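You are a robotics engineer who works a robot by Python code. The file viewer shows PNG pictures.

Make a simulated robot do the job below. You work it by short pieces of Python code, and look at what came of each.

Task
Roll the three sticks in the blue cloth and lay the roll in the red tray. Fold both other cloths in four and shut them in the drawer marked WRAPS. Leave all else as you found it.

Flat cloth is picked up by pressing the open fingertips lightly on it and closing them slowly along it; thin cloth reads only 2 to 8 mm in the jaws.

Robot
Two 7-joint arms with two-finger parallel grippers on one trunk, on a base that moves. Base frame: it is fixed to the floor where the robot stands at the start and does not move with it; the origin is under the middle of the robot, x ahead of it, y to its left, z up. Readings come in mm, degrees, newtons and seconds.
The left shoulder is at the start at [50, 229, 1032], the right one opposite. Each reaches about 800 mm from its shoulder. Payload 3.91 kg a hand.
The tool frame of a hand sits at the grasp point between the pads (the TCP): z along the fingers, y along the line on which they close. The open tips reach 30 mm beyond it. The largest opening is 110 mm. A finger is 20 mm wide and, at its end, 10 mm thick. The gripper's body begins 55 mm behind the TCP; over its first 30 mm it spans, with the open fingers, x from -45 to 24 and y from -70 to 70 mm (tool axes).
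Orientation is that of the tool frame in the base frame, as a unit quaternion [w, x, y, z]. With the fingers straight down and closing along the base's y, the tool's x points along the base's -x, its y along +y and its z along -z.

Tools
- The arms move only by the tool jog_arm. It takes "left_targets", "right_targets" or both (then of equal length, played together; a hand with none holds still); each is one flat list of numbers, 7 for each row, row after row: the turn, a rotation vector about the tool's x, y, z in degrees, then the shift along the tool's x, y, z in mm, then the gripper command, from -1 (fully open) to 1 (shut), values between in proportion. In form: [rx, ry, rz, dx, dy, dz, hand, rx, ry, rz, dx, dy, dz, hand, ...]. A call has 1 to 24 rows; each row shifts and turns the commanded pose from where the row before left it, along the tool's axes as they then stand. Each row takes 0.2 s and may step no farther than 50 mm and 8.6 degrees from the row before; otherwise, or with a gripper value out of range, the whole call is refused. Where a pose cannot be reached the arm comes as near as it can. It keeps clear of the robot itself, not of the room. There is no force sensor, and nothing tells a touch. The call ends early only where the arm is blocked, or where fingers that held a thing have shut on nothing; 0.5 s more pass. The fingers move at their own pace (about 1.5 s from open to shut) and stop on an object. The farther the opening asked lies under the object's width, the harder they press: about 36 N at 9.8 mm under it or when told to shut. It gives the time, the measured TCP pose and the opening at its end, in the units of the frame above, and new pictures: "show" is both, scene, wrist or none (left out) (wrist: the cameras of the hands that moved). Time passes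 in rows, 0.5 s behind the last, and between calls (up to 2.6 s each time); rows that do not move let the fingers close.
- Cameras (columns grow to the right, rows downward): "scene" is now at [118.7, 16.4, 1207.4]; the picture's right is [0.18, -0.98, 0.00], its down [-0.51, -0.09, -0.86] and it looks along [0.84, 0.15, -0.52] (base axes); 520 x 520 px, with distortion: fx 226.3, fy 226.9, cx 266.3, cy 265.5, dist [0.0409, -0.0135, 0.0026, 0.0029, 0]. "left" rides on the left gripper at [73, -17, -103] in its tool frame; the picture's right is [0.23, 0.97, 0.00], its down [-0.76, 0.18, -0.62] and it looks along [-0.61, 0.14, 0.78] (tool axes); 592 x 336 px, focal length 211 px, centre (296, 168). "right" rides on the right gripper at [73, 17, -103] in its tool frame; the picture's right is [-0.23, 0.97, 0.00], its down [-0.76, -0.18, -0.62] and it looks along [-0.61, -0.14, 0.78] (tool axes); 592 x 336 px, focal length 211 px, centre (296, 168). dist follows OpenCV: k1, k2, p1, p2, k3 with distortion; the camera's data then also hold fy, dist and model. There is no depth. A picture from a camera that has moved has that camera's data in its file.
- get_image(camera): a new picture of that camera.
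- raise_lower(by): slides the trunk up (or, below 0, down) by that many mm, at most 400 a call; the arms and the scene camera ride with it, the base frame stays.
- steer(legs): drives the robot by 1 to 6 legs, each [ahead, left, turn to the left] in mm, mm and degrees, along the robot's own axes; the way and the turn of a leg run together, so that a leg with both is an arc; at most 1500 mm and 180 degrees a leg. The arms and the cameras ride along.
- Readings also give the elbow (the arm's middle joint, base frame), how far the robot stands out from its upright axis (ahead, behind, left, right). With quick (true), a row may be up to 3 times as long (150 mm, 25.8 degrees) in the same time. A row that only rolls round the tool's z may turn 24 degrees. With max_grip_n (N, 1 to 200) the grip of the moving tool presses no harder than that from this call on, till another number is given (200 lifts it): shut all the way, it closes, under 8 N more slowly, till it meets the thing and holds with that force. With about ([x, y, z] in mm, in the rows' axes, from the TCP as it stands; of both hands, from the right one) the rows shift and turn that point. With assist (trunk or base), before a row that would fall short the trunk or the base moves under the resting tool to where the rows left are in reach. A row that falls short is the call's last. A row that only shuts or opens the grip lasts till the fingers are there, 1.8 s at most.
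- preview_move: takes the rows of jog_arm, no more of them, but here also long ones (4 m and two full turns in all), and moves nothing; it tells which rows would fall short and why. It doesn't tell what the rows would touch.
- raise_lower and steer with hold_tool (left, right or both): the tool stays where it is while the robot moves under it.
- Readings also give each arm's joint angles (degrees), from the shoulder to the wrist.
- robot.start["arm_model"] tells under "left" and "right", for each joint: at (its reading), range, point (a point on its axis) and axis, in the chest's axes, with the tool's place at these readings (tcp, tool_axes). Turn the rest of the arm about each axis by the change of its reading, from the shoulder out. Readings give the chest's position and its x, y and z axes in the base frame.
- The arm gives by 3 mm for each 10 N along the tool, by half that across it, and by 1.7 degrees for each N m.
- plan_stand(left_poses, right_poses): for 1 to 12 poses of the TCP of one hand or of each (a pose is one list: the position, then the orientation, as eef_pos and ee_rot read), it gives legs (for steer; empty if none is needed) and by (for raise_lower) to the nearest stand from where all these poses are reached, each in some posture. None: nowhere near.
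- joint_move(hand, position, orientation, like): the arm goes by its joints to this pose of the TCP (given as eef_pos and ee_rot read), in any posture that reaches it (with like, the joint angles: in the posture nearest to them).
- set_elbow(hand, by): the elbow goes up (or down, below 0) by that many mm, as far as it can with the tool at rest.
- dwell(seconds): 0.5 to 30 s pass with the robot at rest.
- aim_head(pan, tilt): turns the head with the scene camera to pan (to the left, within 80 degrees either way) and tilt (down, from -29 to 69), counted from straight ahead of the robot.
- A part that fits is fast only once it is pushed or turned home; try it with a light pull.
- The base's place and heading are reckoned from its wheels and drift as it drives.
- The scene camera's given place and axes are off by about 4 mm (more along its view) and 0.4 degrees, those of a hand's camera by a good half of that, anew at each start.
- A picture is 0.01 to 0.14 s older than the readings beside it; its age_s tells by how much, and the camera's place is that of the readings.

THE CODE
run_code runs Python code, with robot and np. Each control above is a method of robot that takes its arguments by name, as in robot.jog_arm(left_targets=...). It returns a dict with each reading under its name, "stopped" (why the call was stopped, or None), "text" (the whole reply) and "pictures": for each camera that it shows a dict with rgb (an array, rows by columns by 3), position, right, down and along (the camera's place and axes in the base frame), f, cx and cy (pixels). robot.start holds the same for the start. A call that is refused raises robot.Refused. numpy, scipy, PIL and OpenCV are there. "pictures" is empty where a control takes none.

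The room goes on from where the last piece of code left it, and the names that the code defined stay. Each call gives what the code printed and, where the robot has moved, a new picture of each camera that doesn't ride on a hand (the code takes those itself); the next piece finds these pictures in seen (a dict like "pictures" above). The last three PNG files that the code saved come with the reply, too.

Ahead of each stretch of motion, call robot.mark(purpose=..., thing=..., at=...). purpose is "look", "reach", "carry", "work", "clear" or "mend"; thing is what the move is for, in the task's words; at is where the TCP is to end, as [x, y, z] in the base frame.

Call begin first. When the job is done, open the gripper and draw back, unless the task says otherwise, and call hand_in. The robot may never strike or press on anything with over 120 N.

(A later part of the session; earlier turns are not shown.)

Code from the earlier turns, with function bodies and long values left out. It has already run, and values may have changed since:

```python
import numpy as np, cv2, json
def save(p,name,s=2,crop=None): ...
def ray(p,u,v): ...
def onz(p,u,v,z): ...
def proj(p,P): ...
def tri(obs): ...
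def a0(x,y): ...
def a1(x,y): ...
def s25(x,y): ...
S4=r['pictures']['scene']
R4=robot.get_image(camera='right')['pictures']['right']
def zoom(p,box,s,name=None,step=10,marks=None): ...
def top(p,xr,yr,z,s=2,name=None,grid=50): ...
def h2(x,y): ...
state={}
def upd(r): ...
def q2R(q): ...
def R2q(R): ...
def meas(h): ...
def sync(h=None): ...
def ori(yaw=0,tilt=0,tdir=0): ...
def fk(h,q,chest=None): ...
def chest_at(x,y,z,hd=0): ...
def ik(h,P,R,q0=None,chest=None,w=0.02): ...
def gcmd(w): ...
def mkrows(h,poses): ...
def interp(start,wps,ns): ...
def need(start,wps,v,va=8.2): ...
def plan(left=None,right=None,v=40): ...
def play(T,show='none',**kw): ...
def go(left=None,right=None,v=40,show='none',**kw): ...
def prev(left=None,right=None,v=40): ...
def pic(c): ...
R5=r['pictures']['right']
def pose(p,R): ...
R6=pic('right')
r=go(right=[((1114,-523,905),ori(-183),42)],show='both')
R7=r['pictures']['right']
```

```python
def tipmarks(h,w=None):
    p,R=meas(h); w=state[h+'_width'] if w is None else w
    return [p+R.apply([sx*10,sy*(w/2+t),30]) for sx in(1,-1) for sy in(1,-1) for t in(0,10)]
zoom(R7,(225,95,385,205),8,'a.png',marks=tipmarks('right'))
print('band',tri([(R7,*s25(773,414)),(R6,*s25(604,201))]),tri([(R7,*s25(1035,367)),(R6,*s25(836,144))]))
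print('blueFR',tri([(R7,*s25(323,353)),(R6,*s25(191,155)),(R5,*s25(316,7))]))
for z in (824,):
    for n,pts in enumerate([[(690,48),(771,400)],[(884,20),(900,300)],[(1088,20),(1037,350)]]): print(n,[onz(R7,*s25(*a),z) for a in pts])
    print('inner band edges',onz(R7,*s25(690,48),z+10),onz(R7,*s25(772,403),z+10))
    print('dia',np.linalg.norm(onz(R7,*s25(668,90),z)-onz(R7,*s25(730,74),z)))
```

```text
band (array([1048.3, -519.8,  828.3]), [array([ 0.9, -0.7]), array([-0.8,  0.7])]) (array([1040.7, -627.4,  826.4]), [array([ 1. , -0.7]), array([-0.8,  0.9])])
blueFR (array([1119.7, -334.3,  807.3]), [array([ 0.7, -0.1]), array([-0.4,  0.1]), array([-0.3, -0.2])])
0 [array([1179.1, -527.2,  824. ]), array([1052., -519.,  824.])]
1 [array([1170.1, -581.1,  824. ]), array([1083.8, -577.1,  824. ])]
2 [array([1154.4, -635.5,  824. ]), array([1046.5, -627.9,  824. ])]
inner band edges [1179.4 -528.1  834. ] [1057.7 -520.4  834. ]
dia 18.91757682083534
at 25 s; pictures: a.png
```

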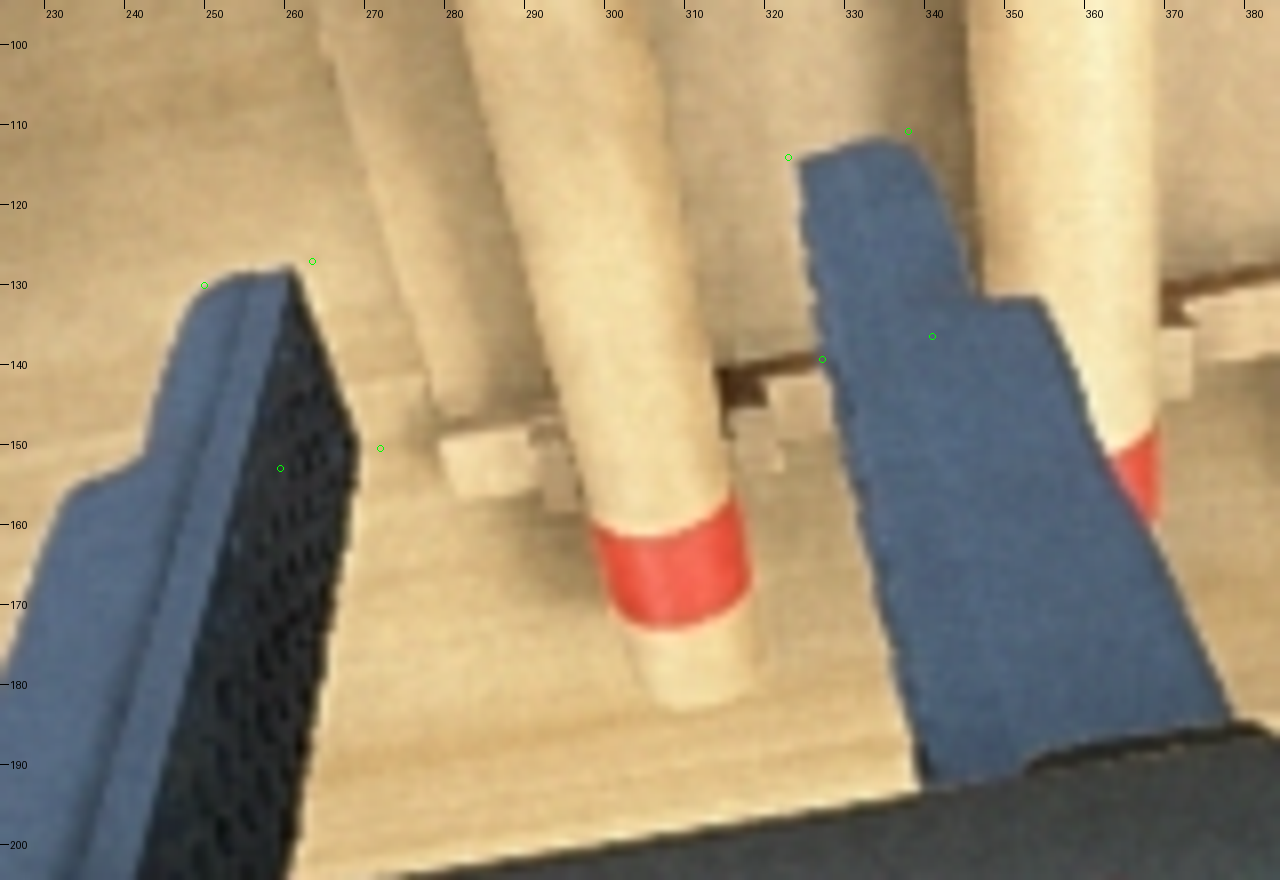

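```python
YAW=-3.6; U=np.array([np.cos(np.radians(YAW)),np.sin(np.radians(YAW)),0]); V=np.array([-U[1],U[0],0]); Z=np.array([0,0,1.])
FE=np.array([1126.5,-196.5,0])
def B(s,t=0,z=0): return FE-U*s+V*t+Z*z
Opick=ori(-183.7); Oput=ori(-93.6)
robot.mark(purpose="reach",thing="first stick",at=[1118,-523.3,848.5])
go(right=[((1118,-523.3,870),Opick,40,30),((1118,-523.3,848.5),Opick,40,12)])
go(right=[(None,None,0)],max_grip_n=25)
robot.mark(purpose="carry",thing="first stick",at=B(74,0,842).tolist())
r=go(right=[((1118,-523.3,890),None,0,20),((1085,-370,915),ori(-140),0),(B(74,0,865),Oput,0)],show='both')
R8=r['pictures']['right']; save(R8,'r.png',2.5)
```

```text
right at [1117.3 -523.4  848.6] err [-0.7 -0.1  0.1] rot err 0.4 w 39.1 q [71, 42, -89, 52, -94, 72, 14] elbow [831.9, -555.0, 1131.0]
right at [1117.7 -523.5  848.2] err [-0.3 -0.2 -0.3] rot err 0.2 w 18.6 q [71, 42, -89, 52, -94, 72, 14] elbow [834.1, -554.0, 1130.9]
right at [1052.1 -192.3  865. ] err [-0.5 -0.4  0. ] rot err 0.3 w 18.6 q [75, 18, -96, 76, -102, 76, -25] elbow [892.9, -436.7, 1130.1]
at 30 s; pictures: scene, r.png
```

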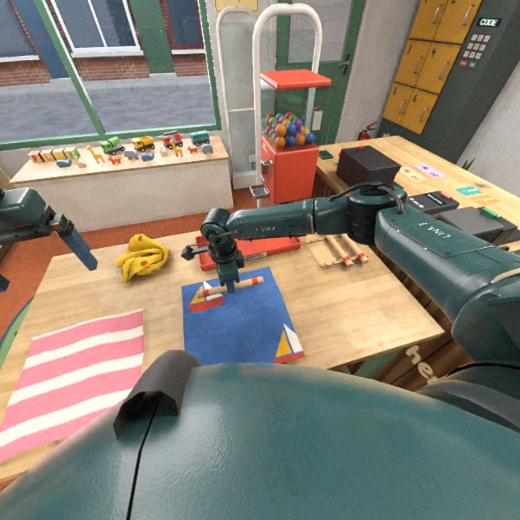

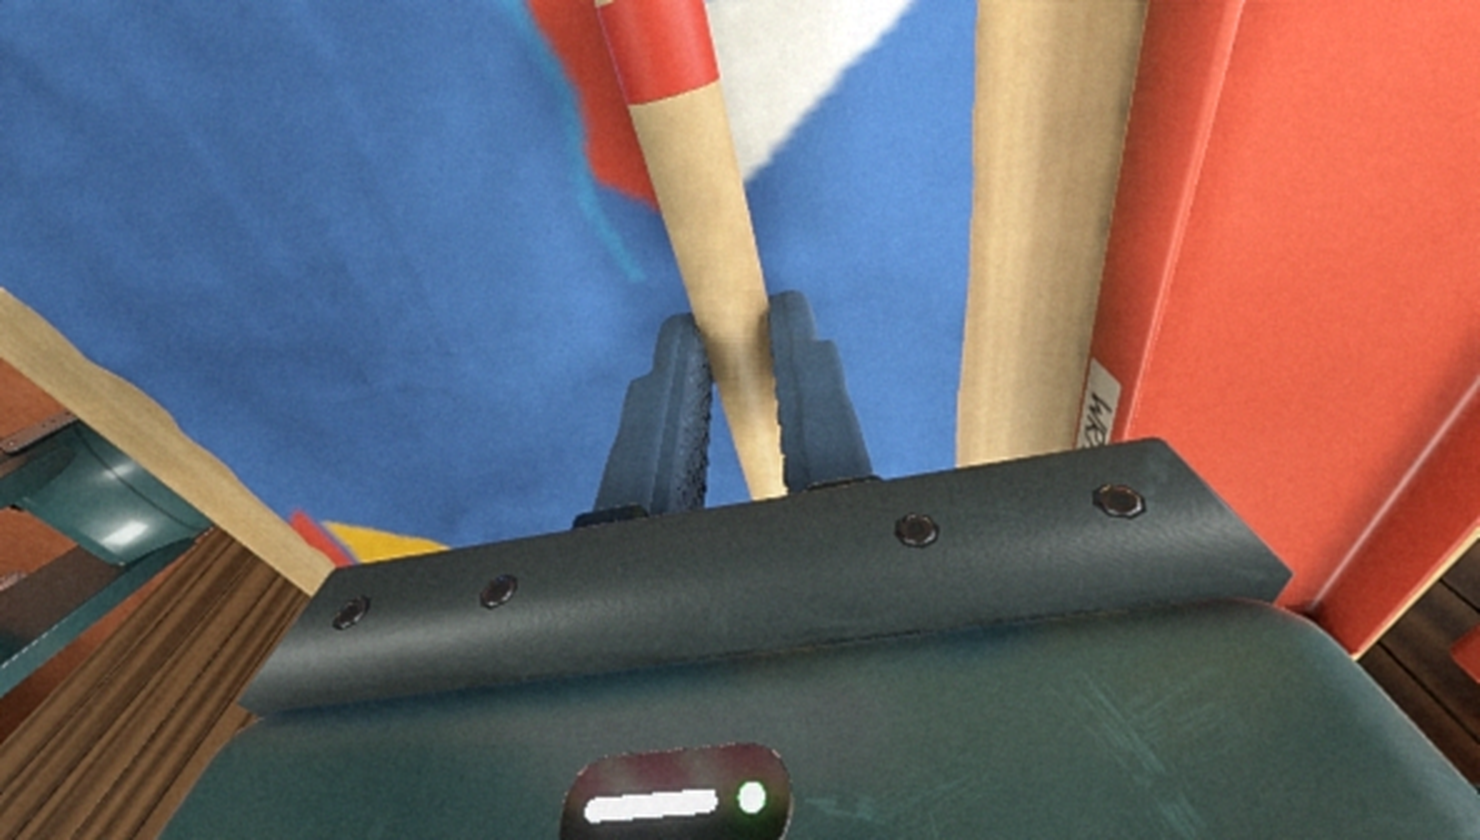

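```python
r=go(right=[(B(74,0,848),None,0,12),(B(74,0,841),None,0,4)],show='wrist')
R9=r['pictures']['right']; save(R9,'r.png',2.5)
print(tri([(R8,*s25(640,277)),(R7,*s25(226,547))]))
```

```text
right at [1052.3 -191.6  840.6] err [-0.3  0.3 -0.4] rot err 0.2 w 18.6 q [73, 16, -97, 74, -103, 74, -26] elbow [891.0, -429.9, 1117.0]
(array([1024. , -176.8,  807.8]), [array([ 1.1, -0.8]), array([0.5, 0.6])])
at 31 s; pictures: scene, r.png
```

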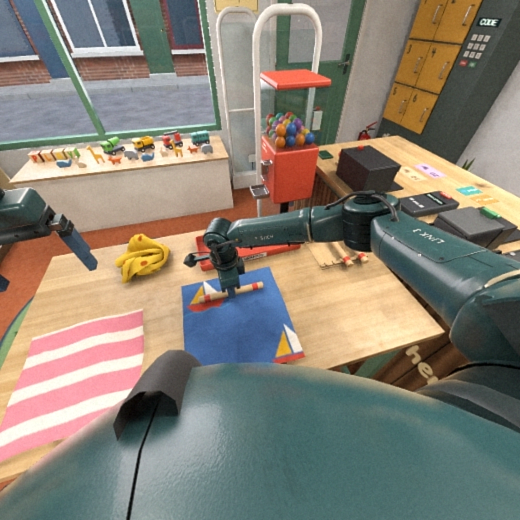

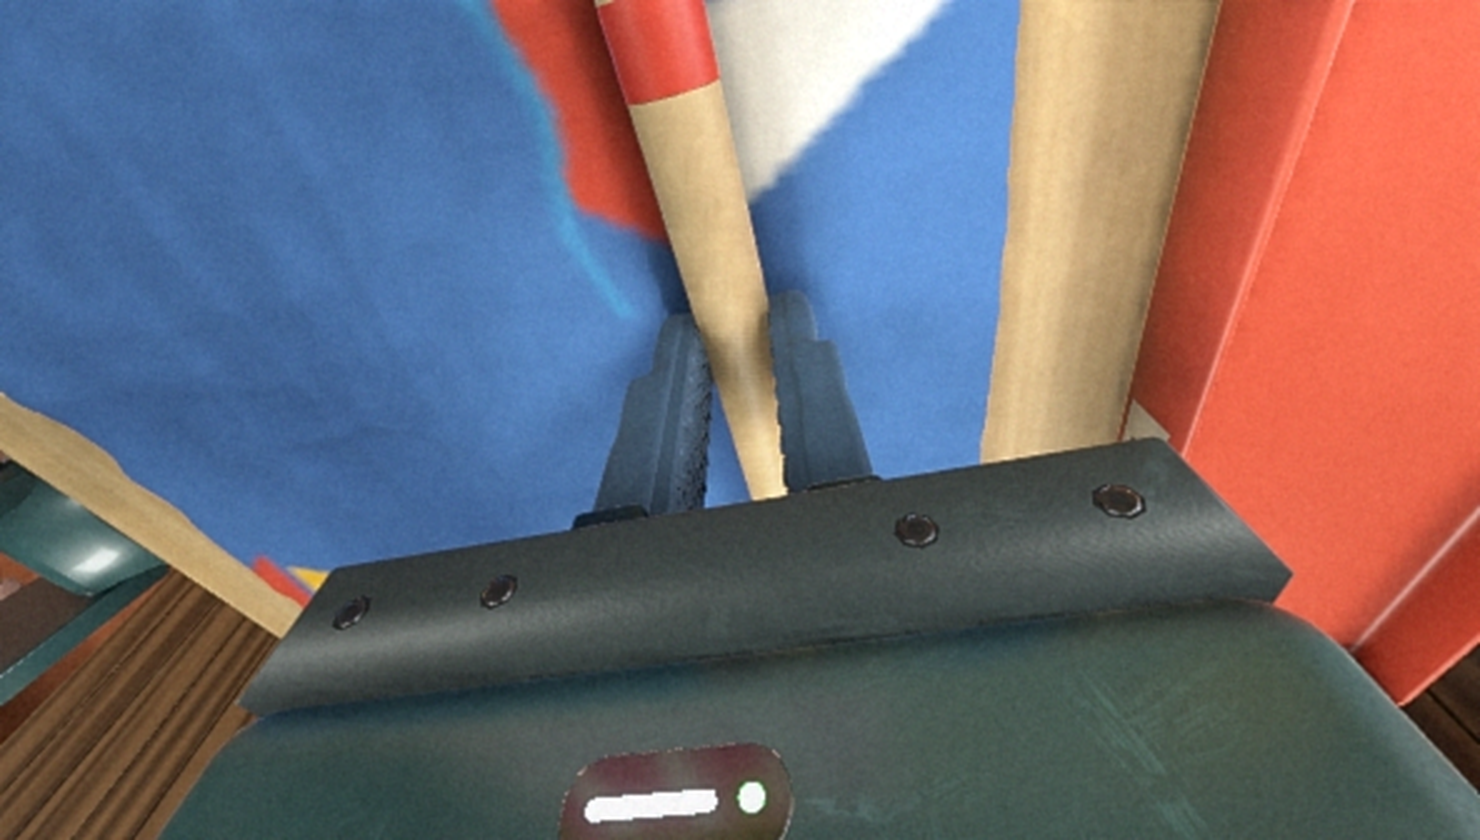

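```python
print(tri([(R8,*s25(640,277)),(R9,*s25(631,315))]),tri([(R8,*s25(597,184)),(R9,*s25(576,213))]))
r=go(right=[(B(74,0,838.5),None,0,3)],show='wrist')
R10=r['pictures']['right']; save(R10,'r.png',2.5)
```

```text
(array([1022.5, -178.3,  805.1]), [array([0.5, 0.2]), array([-0.5, -0.2])]) (array([1022.7, -147.4,  808.7]), [array([-0.2, -0.1]), array([0.2, 0.2])])
right at [1052.3 -192.7  838.5] err [-0.3 -0.8  0. ] rot err 0.3 w 18.6 q [73, 16, -97, 74, -103, 74, -26] elbow [891.1, -431.0, 1116.0]
at 32 s; pictures: scene, r.png
```

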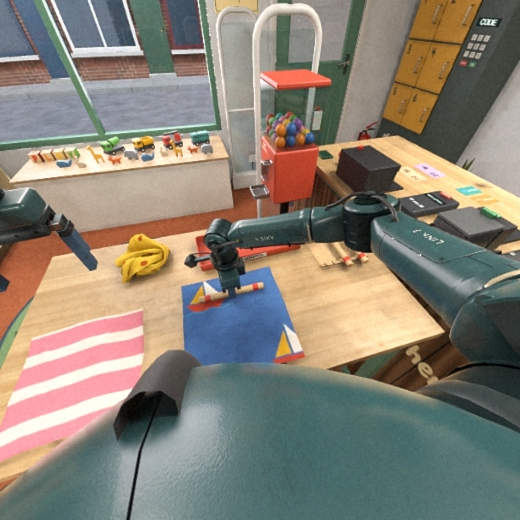

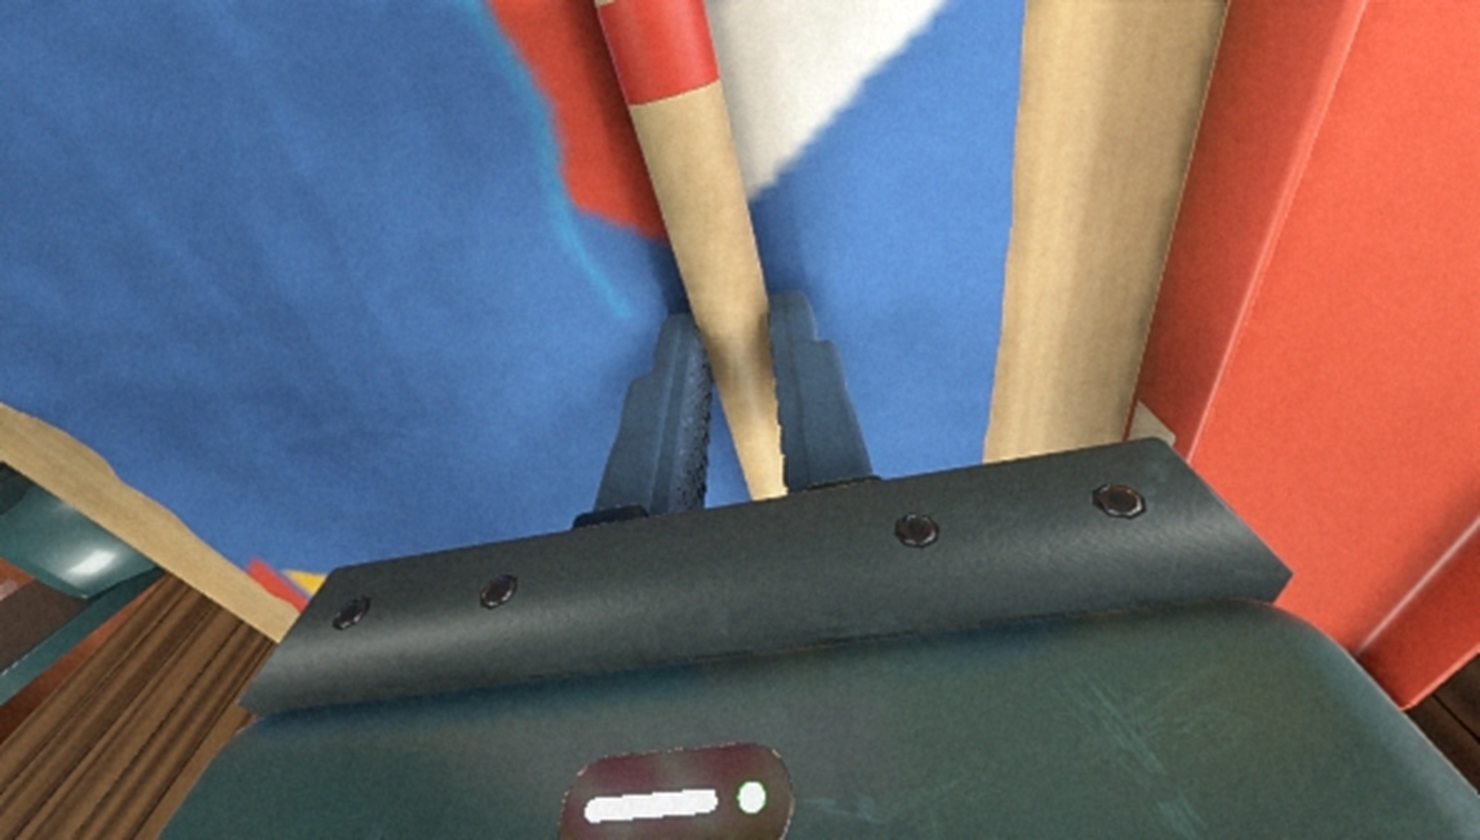

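```python
robot.mark(purpose="clear",thing="first stick",at=B(74,0,880).tolist())
go(right=[(None,None,25)])
r=go(right=[(B(74,0,880),None,25,20)],show='wrist'); R11=r['pictures']['right']; save(R11,'r.png',2)
robot.mark(purpose="reach",thing="second stick",at=[1114.5,-578.5,848.5])
r=go(right=[((1085,-390,915),ori(-140),40),((1114.5,-578.5,885),Opick,40)],show='both')
R12=r['pictures']['right']; save(R12,'r2.png',2)
top(r['pictures']['scene'],(800,1250),(-700,0),815,2,'c.png')
```

```text
right at [1052.3 -192.6  838.5] err [-0.3 -0.7  0. ] rot err 0.3 w 24.5 q [73, 16, -97, 73, -103, 74, -26] elbow [890.1, -430.9, 1116.0]
right at [1052.2 -192.3  880.4] err [-0.4 -0.4  0.4] rot err 0.3 w 24.5 q [76, 18, -96, 78, -101, 78, -25] elbow [894.0, -439.9, 1137.1]
right at [1114.3 -578.8  885. ] err [-0.2 -0.3  0. ] rot err 0.4 w 40.6 q [74, 46, -88, 49, -92, 76, 6] elbow [822.0, -573.0, 1149.0]
at 36 s; pictures: scene, r.png, r2.png, c.png
```

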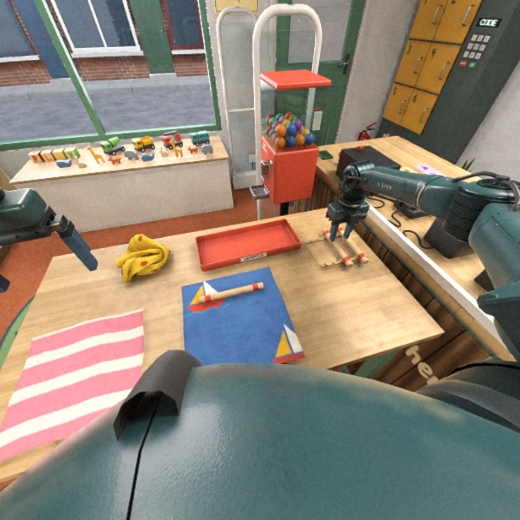

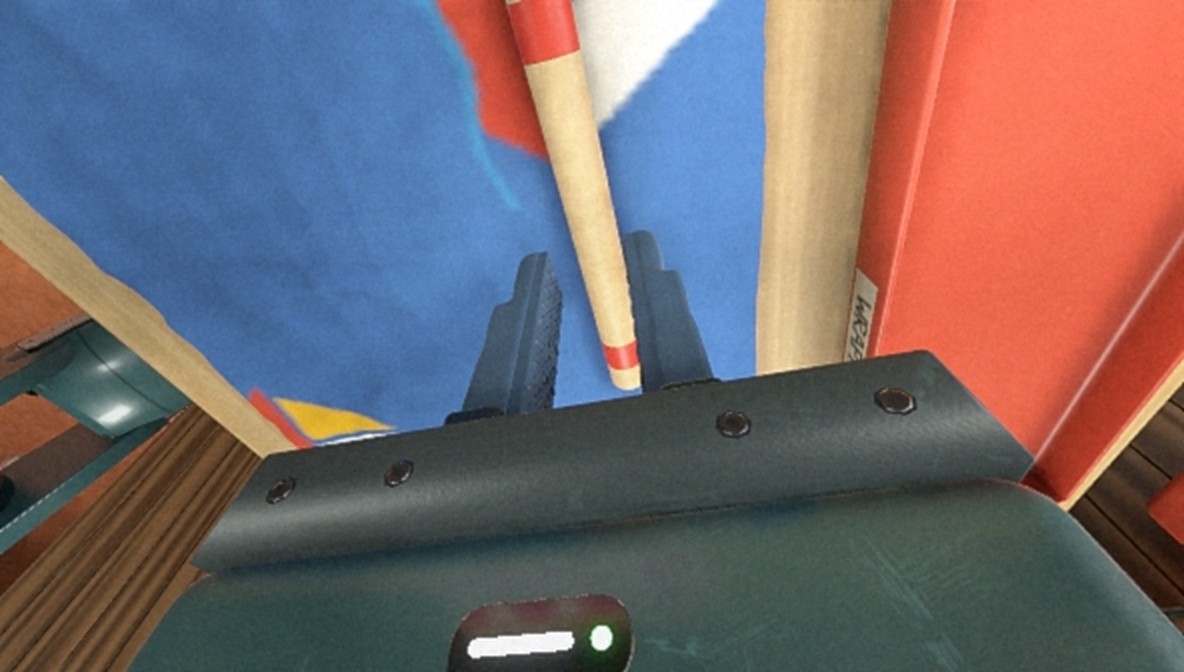

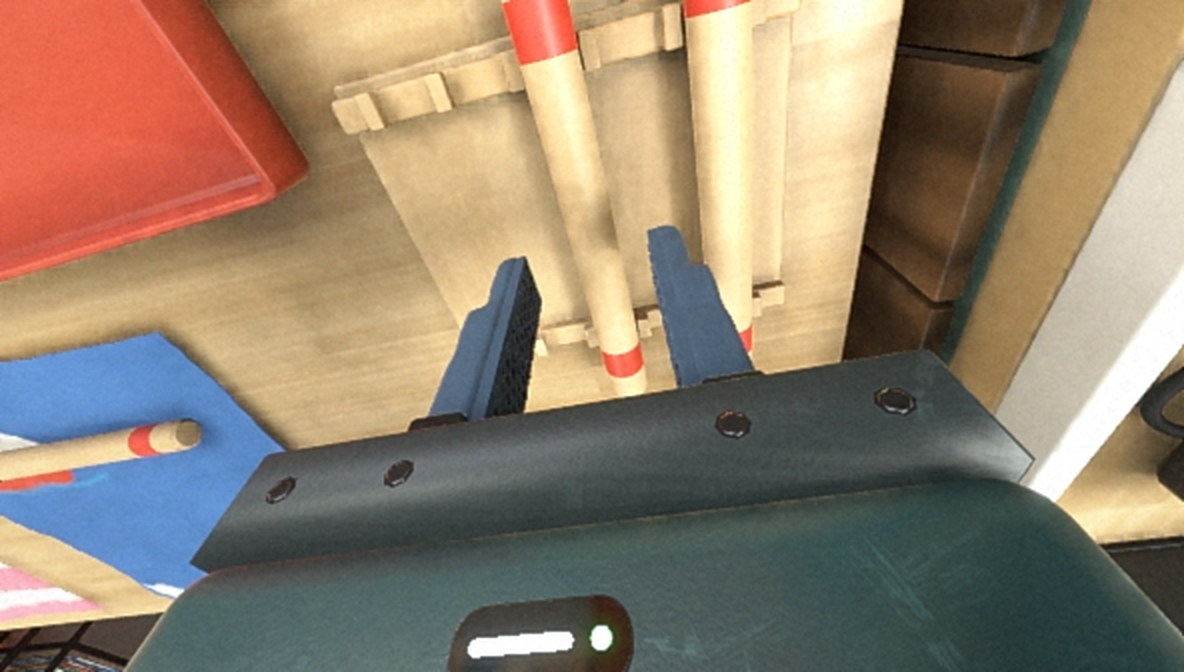

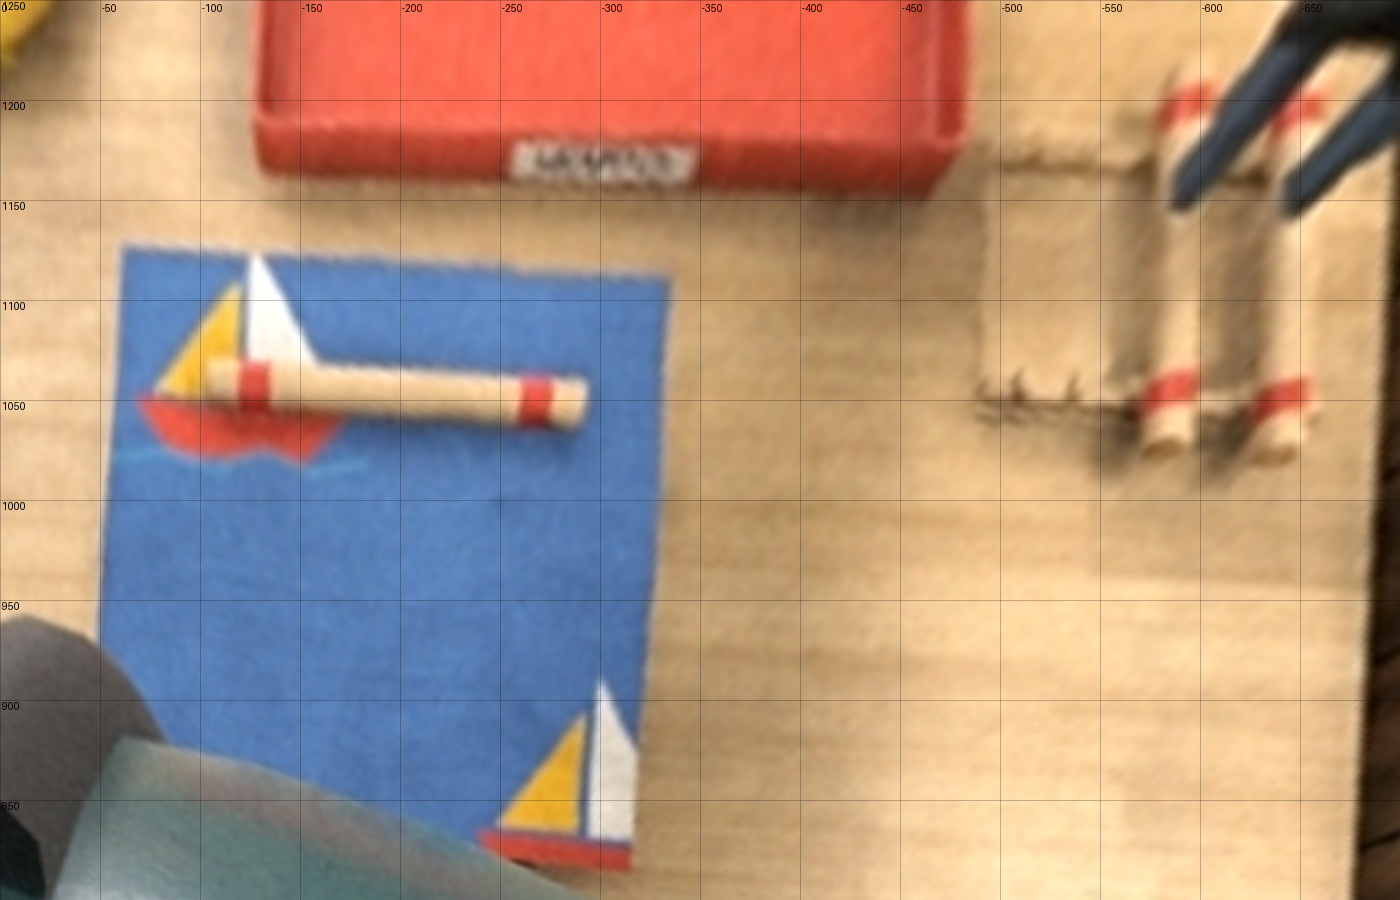

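```python
go(right=[((1114.5,-578.5,848.5),Opick,40,13)])
go(right=[(None,None,0)],max_grip_n=25)
assert 16<state['right_width']<22
robot.mark(purpose="carry",thing="second stick",at=B(107,0,839).tolist())
go(right=[((1114.5,-578.5,890),None,0,20),((1070,-390,915),ori(-140),0),(B(107,0,872),Oput,0),(B(107,0,845),None,0,14),(B(107,0,839),None,0,4)])
robot.mark(purpose="clear",thing="second stick",at=B(107,0,880).tolist())
go(right=[(None,None,24)])
go(right=[(B(107,0,880),None,24,20)])
robot.mark(purpose="reach",thing="third stick",at=[1111,-632.5,848.5])
r=go(right=[((1070,-420,915),ori(-140),40),((1111,-632.5,885),Opick,40)],show='both')
R12=r['pictures']['right']; save(R12,'r2.png',2)
top(r['pictures']['scene'],(800,1250),(-700,0),815,2,'c.png')
```

```text
right at [1114.  -578.9  848.9] err [-0.5 -0.4  0.4] rot err 0.3 w 40.6 q [71, 43, -88, 44, -92, 72, 4] elbow [827.8, -560.0, 1131.0]
right at [1114.2 -579.1  848.8] err [-0.3 -0.6  0.3] rot err 0.3 w 18.6 q [71, 43, -88, 44, -92, 72, 4] elbow [827.8, -560.0, 1131.0]
right at [1019.8 -189.2  839.3] err [0.1 0.6 0.3] rot err 0.1 w 18.6 q [72, 19, -98, 82, -106, 74, -20] elbow [886.2, -445.1, 1114.1]
right at [1019.6 -189.4  837.8] err [-0.1  0.4 -1.2] rot err 0.2 w 23.6 q [73, 19, -99, 82, -105, 73, -20] elbow [886.9, -445.2, 1118.0]
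right at [1019.  -189.5  879.8] err [-0.7  0.3 -0.2] rot err 0.2 w 23.6 q [77, 21, -97, 86, -102, 78, -19] elbow [890.0, -452.9, 1137.9]
right at [1111.  -633.   885.3] err [ 0.  -0.5  0.3] rot err 0.2 w 40.6 q [74, 45, -86, 36, -91, 76, -5] elbow [826.1, -568.0, 1145.9]
at 48 s; pictures: scene, r2.png, c.png
```

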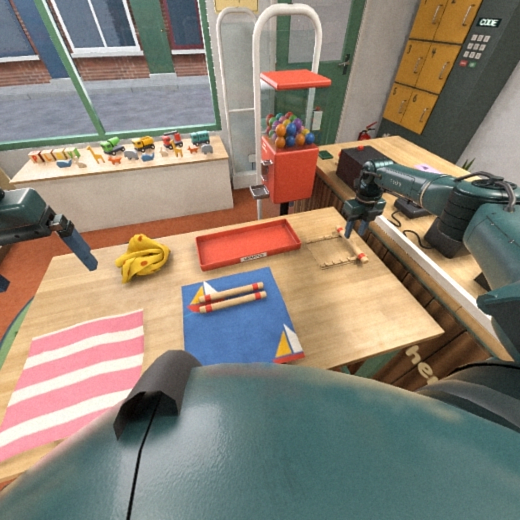

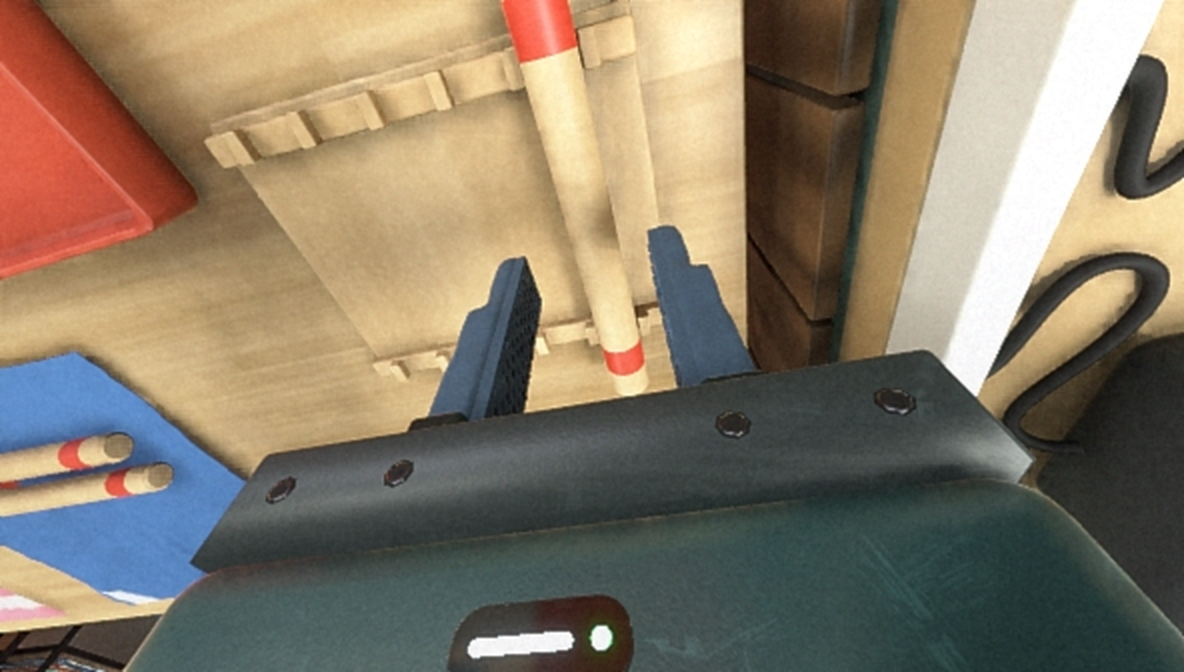

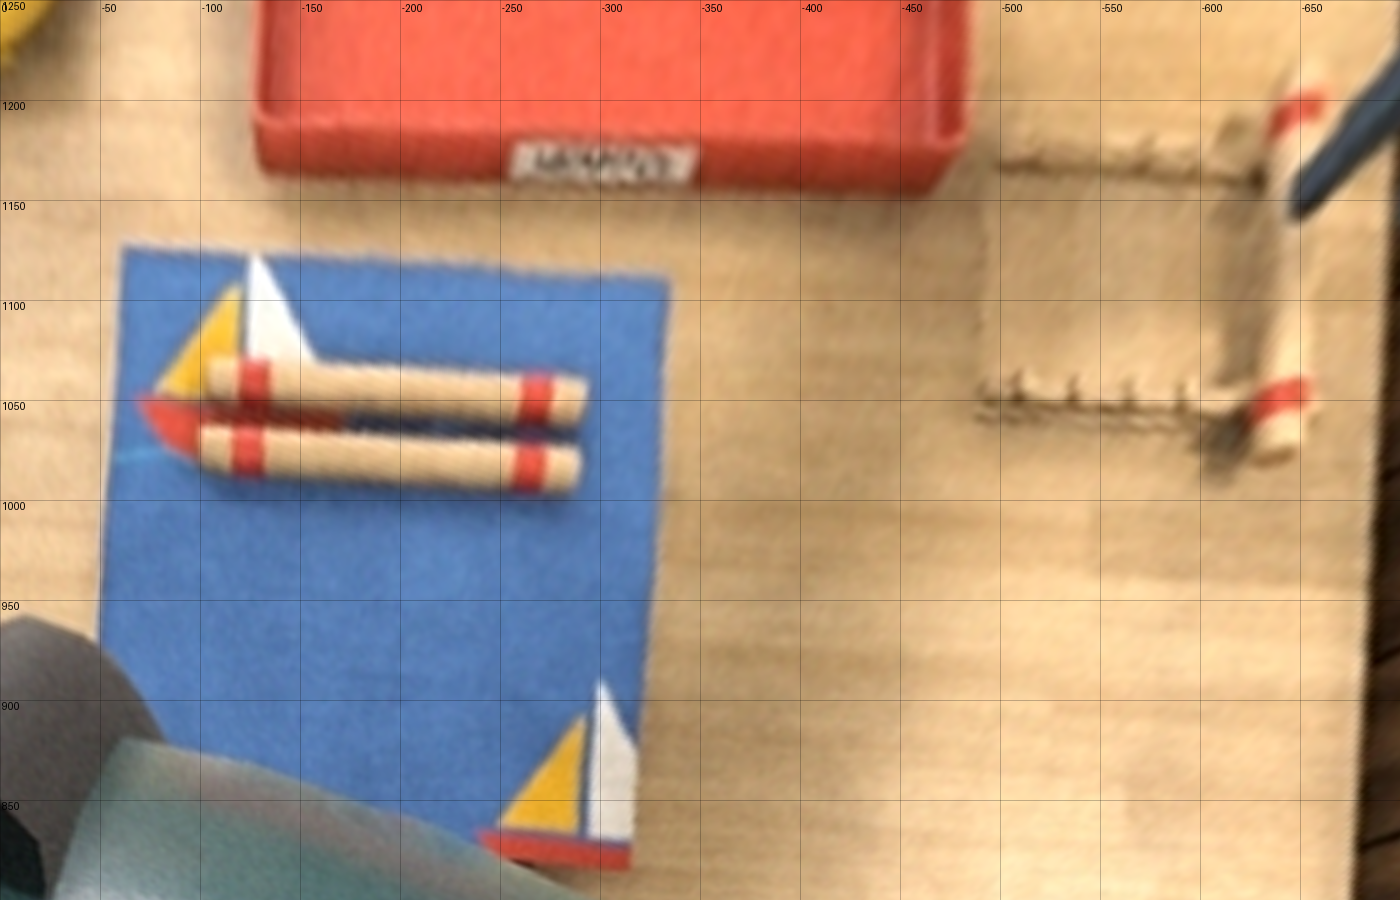

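```python
go(right=[((1111,-632.5,848.5),Opick,40,13)])
go(right=[(None,None,0)],max_grip_n=25)
assert 16<state['right_width']<22
robot.mark(purpose="carry",thing="third stick",at=B(140,0,840).tolist())
go(right=[((1111,-632.5,890),None,0,20),((1050,-410,915),ori(-140),0),(B(140,0,872),Oput,0),(B(140,0,845),None,0,14),(B(140,0,840),None,0,4)])
go(right=[(None,None,24)])
robot.mark(purpose="work",thing="the three sticks, pushed together",at=B(107,0,843).tolist())
r=go(right=[(B(140,0,868),None,24,20),(B(107,0,872),None,104,20,6)],show='both')
R13=r['pictures']['right']; zoom(R13,(0,0,592,336),2.5,'r2.png',step=50)
top(r['pictures']['scene'],(800,1250),(-450,50),815,2,'c.png')
for a in (74,107,140): print(proj(R13,[B(a,60,816),B(a,-60,816)]))
```

```text
right at [1110.7 -632.7  847.6] err [-0.3 -0.2 -0.9] rot err 0.2 w 40.6 q [70, 41, -86, 28, -90, 73, -9] elbow [836.0, -549.2, 1127.1]
right at [1110.8 -632.6  847.7] err [-0.2 -0.1 -0.8] rot err 0.1 w 18.6 q [70, 41, -86, 28, -90, 73, -9] elbow [836.0, -549.2, 1127.1]
right at [ 987.1 -188.9  838.7] err [ 0.3 -1.2 -1.3] rot err 0.3 w 18.6 q [72, 22, -99, 91, -108, 75, -14] elbow [882.0, -457.9, 1113.0]
right at [ 986.6 -188.6  838.8] err [-0.2 -0.9 -1.2] rot err 0.3 w 23.6 q [72, 22, -99, 91, -108, 75, -14] elbow [882.0, -457.9, 1113.0]
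right at [1019.7 -189.8  871.3] err [-0.  -0.  -0.7] rot err 0.2 w 103.8 q [76, 20, -97, 86, -103, 77, -19] elbow [889.9, -451.0, 1133.0]
[[327.   18. ]
 [344.5 167.2]]
[[275.3  32.6]
 [310.7 173.3]]
[[227.   46.2]
 [278.3 179.1]]
at 57 s; pictures: scene, r2.png, c.png
```

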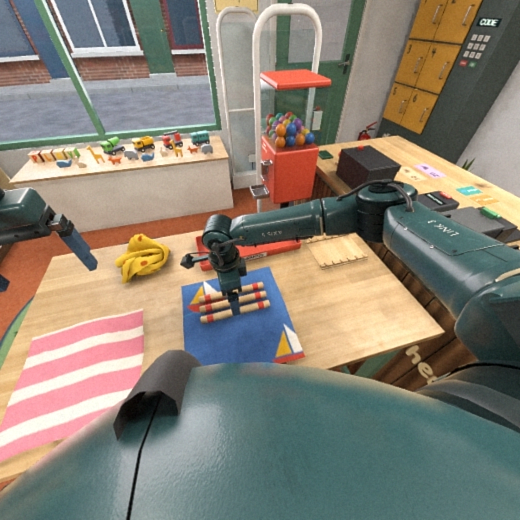

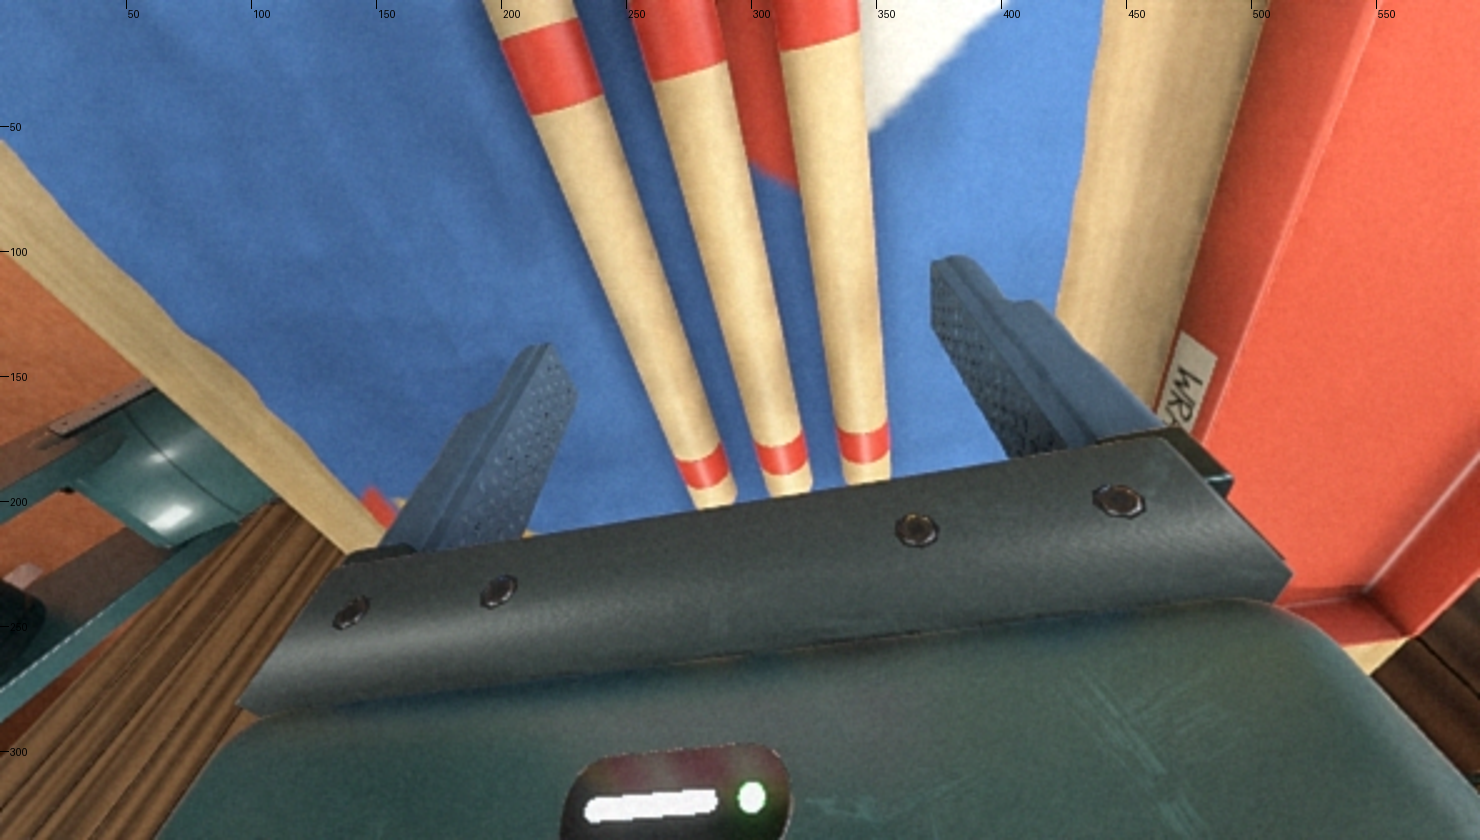

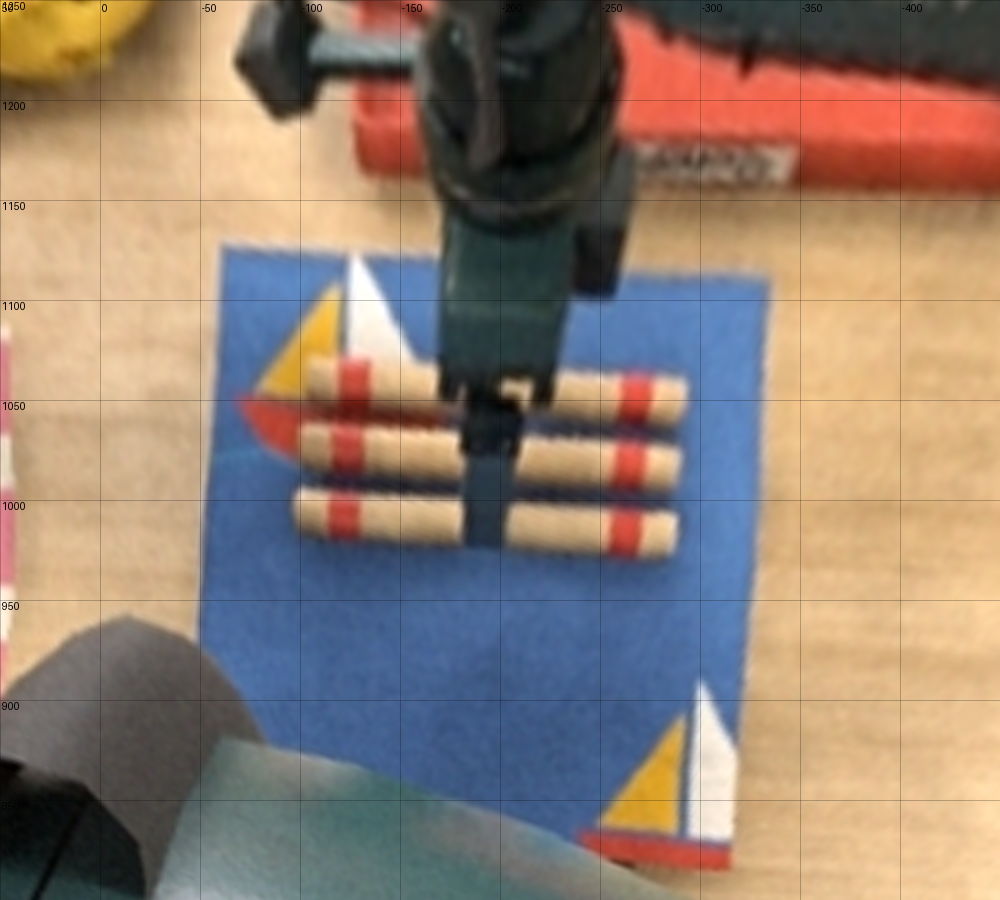

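```python
go(right=[(B(107,0,839),None,98,12)])
r=go(right=[(B(107,0,839),None,87,10,2),(B(107,0,851),None,57,2.5,5),(B(107,0,885),None,66,15)],show='both',max_grip_n=10)
R14=r['pictures']['right']; zoom(R14,(0,0,592,336),2.5,'r2.png',step=50)
top(r['pictures']['scene'],(800,1250),(-450,50),815,2,'c.png')
```

```text
right at [1019.4 -190.2  838.4] err [-0.3 -0.4 -0.6] rot err 0.3 w 98.0 q [73, 19, -99, 82, -105, 74, -20] elbow [887.0, -444.1, 1117.0]
right at [1019.6 -190.5  884. ] err [-0.1 -0.7 -1. ] rot err 0.3 w 67.9 q [77, 21, -97, 87, -102, 78, -19] elbow [891.0, -453.0, 1138.9]
at 61 s; pictures: scene, r2.png, c.png
```

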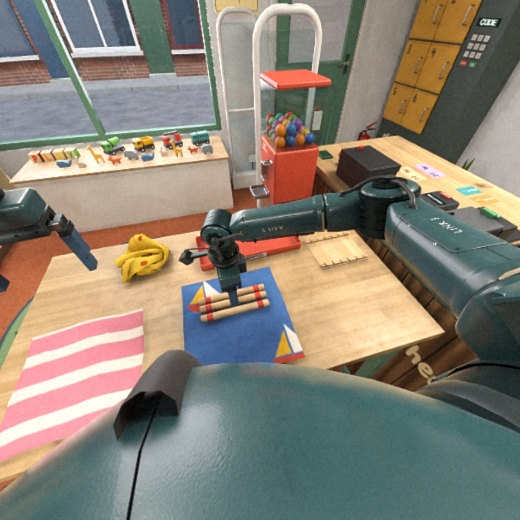

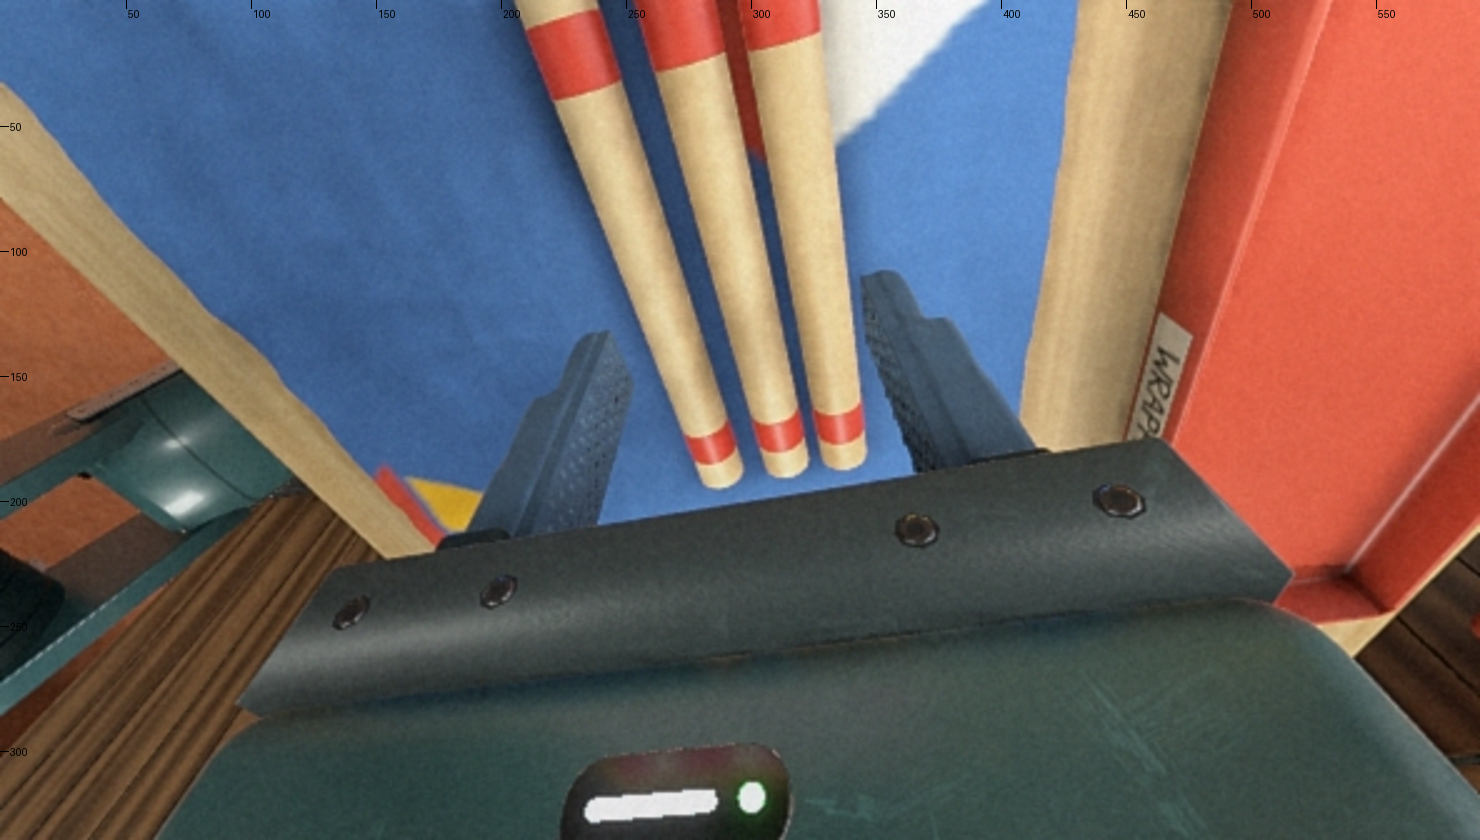

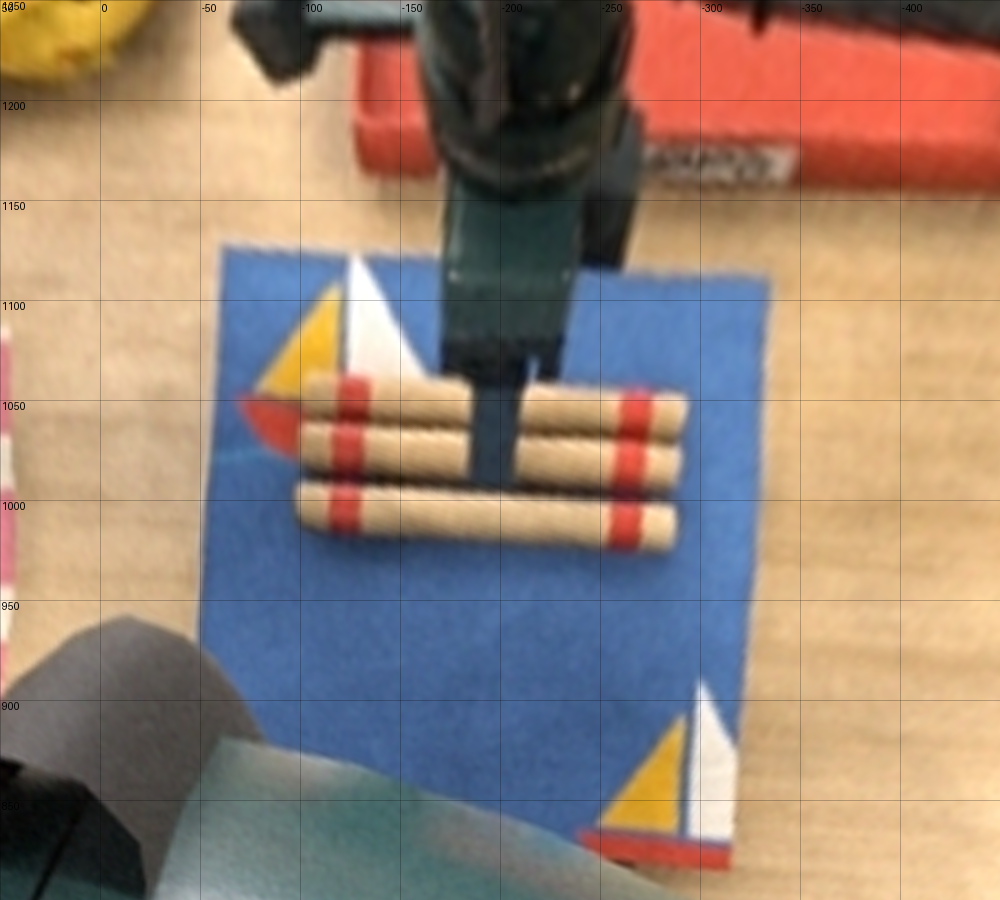

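```python
sync('left')
print(ik('left',B(19,95,836),Oput)); print(ik('right',B(19,-95,836),Oput))
print(ik('left',B(120,95,850),ori(-93.6,45,-3.6))); print(ik('right',B(120,-95,850),ori(-93.6,45,-3.6)))
robot.mark(purpose="reach",thing="far edge of the blue cloth",at=B(19,-95,836).tolist())
wl=[(B(60,150,960),ori(-60),50),(B(19,95,862),Oput,30)]
wr=[(B(40,-85,890),Oput,40),(B(19,-95,862),Oput,30)]
pr=prev(left=wl,right=wr)
if 'every row' in pr['text']:
    r=go(left=wl,right=wr,show='both')
    Lp=r['pictures']['left'];Rp=r['pictures']['right']
    zoom(Lp,(0,0,592,336),2.5,'l.png',step=50,marks=[B(0,t,806.5) for t in(138,95,50,0)]+tipmarks('left'))
    zoom(Rp,(0,0,592,336),2.5,'r.png',step=50,marks=[B(0,t,806.5) for t in(-138,-95,-50,0)]+tipmarks('right'))
```

```text
(array([  74.8,    2.2, -101. ,   45.9,   86.8,  -71.2,  -47.9]), np.float64(0.043951481376549834), array([ 901.1,   88.5, 1123.8]))
(array([ 72.9,  24. , -95.7,  64.7, -99.2,  72.1, -43.4]), np.float64(0.008408871668879606), array([ 880. , -469.5, 1121.4]))
(array([  84.2,   13.3, -128.6,  105.8,   22.3,  -69.9,   31.3]), np.float64(0.014169322554837962), array([ 905. ,  152.4, 1165.9]))
(array([  93.4,   23. , -143.5,  115.9, -163. ,   67.4,   45. ]), np.float64(0.13082362972326433), array([ 892.6, -472. , 1210.3]))
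13 rows; every row is in reach
left at [1112.3 -101.   861.6] err [-1.2 -0.5 -0.4] rot err 0.3 w 29.8 q [76, 5, -97, 51, 84, -75, -46] elbow [903.1, 100.9, 1131.1]
right at [1101.4 -290.8  860.5] err [-0.2 -0.7 -1.5] rot err 0.1 w 29.1 q [75, 25, -95, 68, -98, 75, -42] elbow [881.1, -477.0, 1134.0]
at 64 s; pictures: scene, l.png, r.png
```

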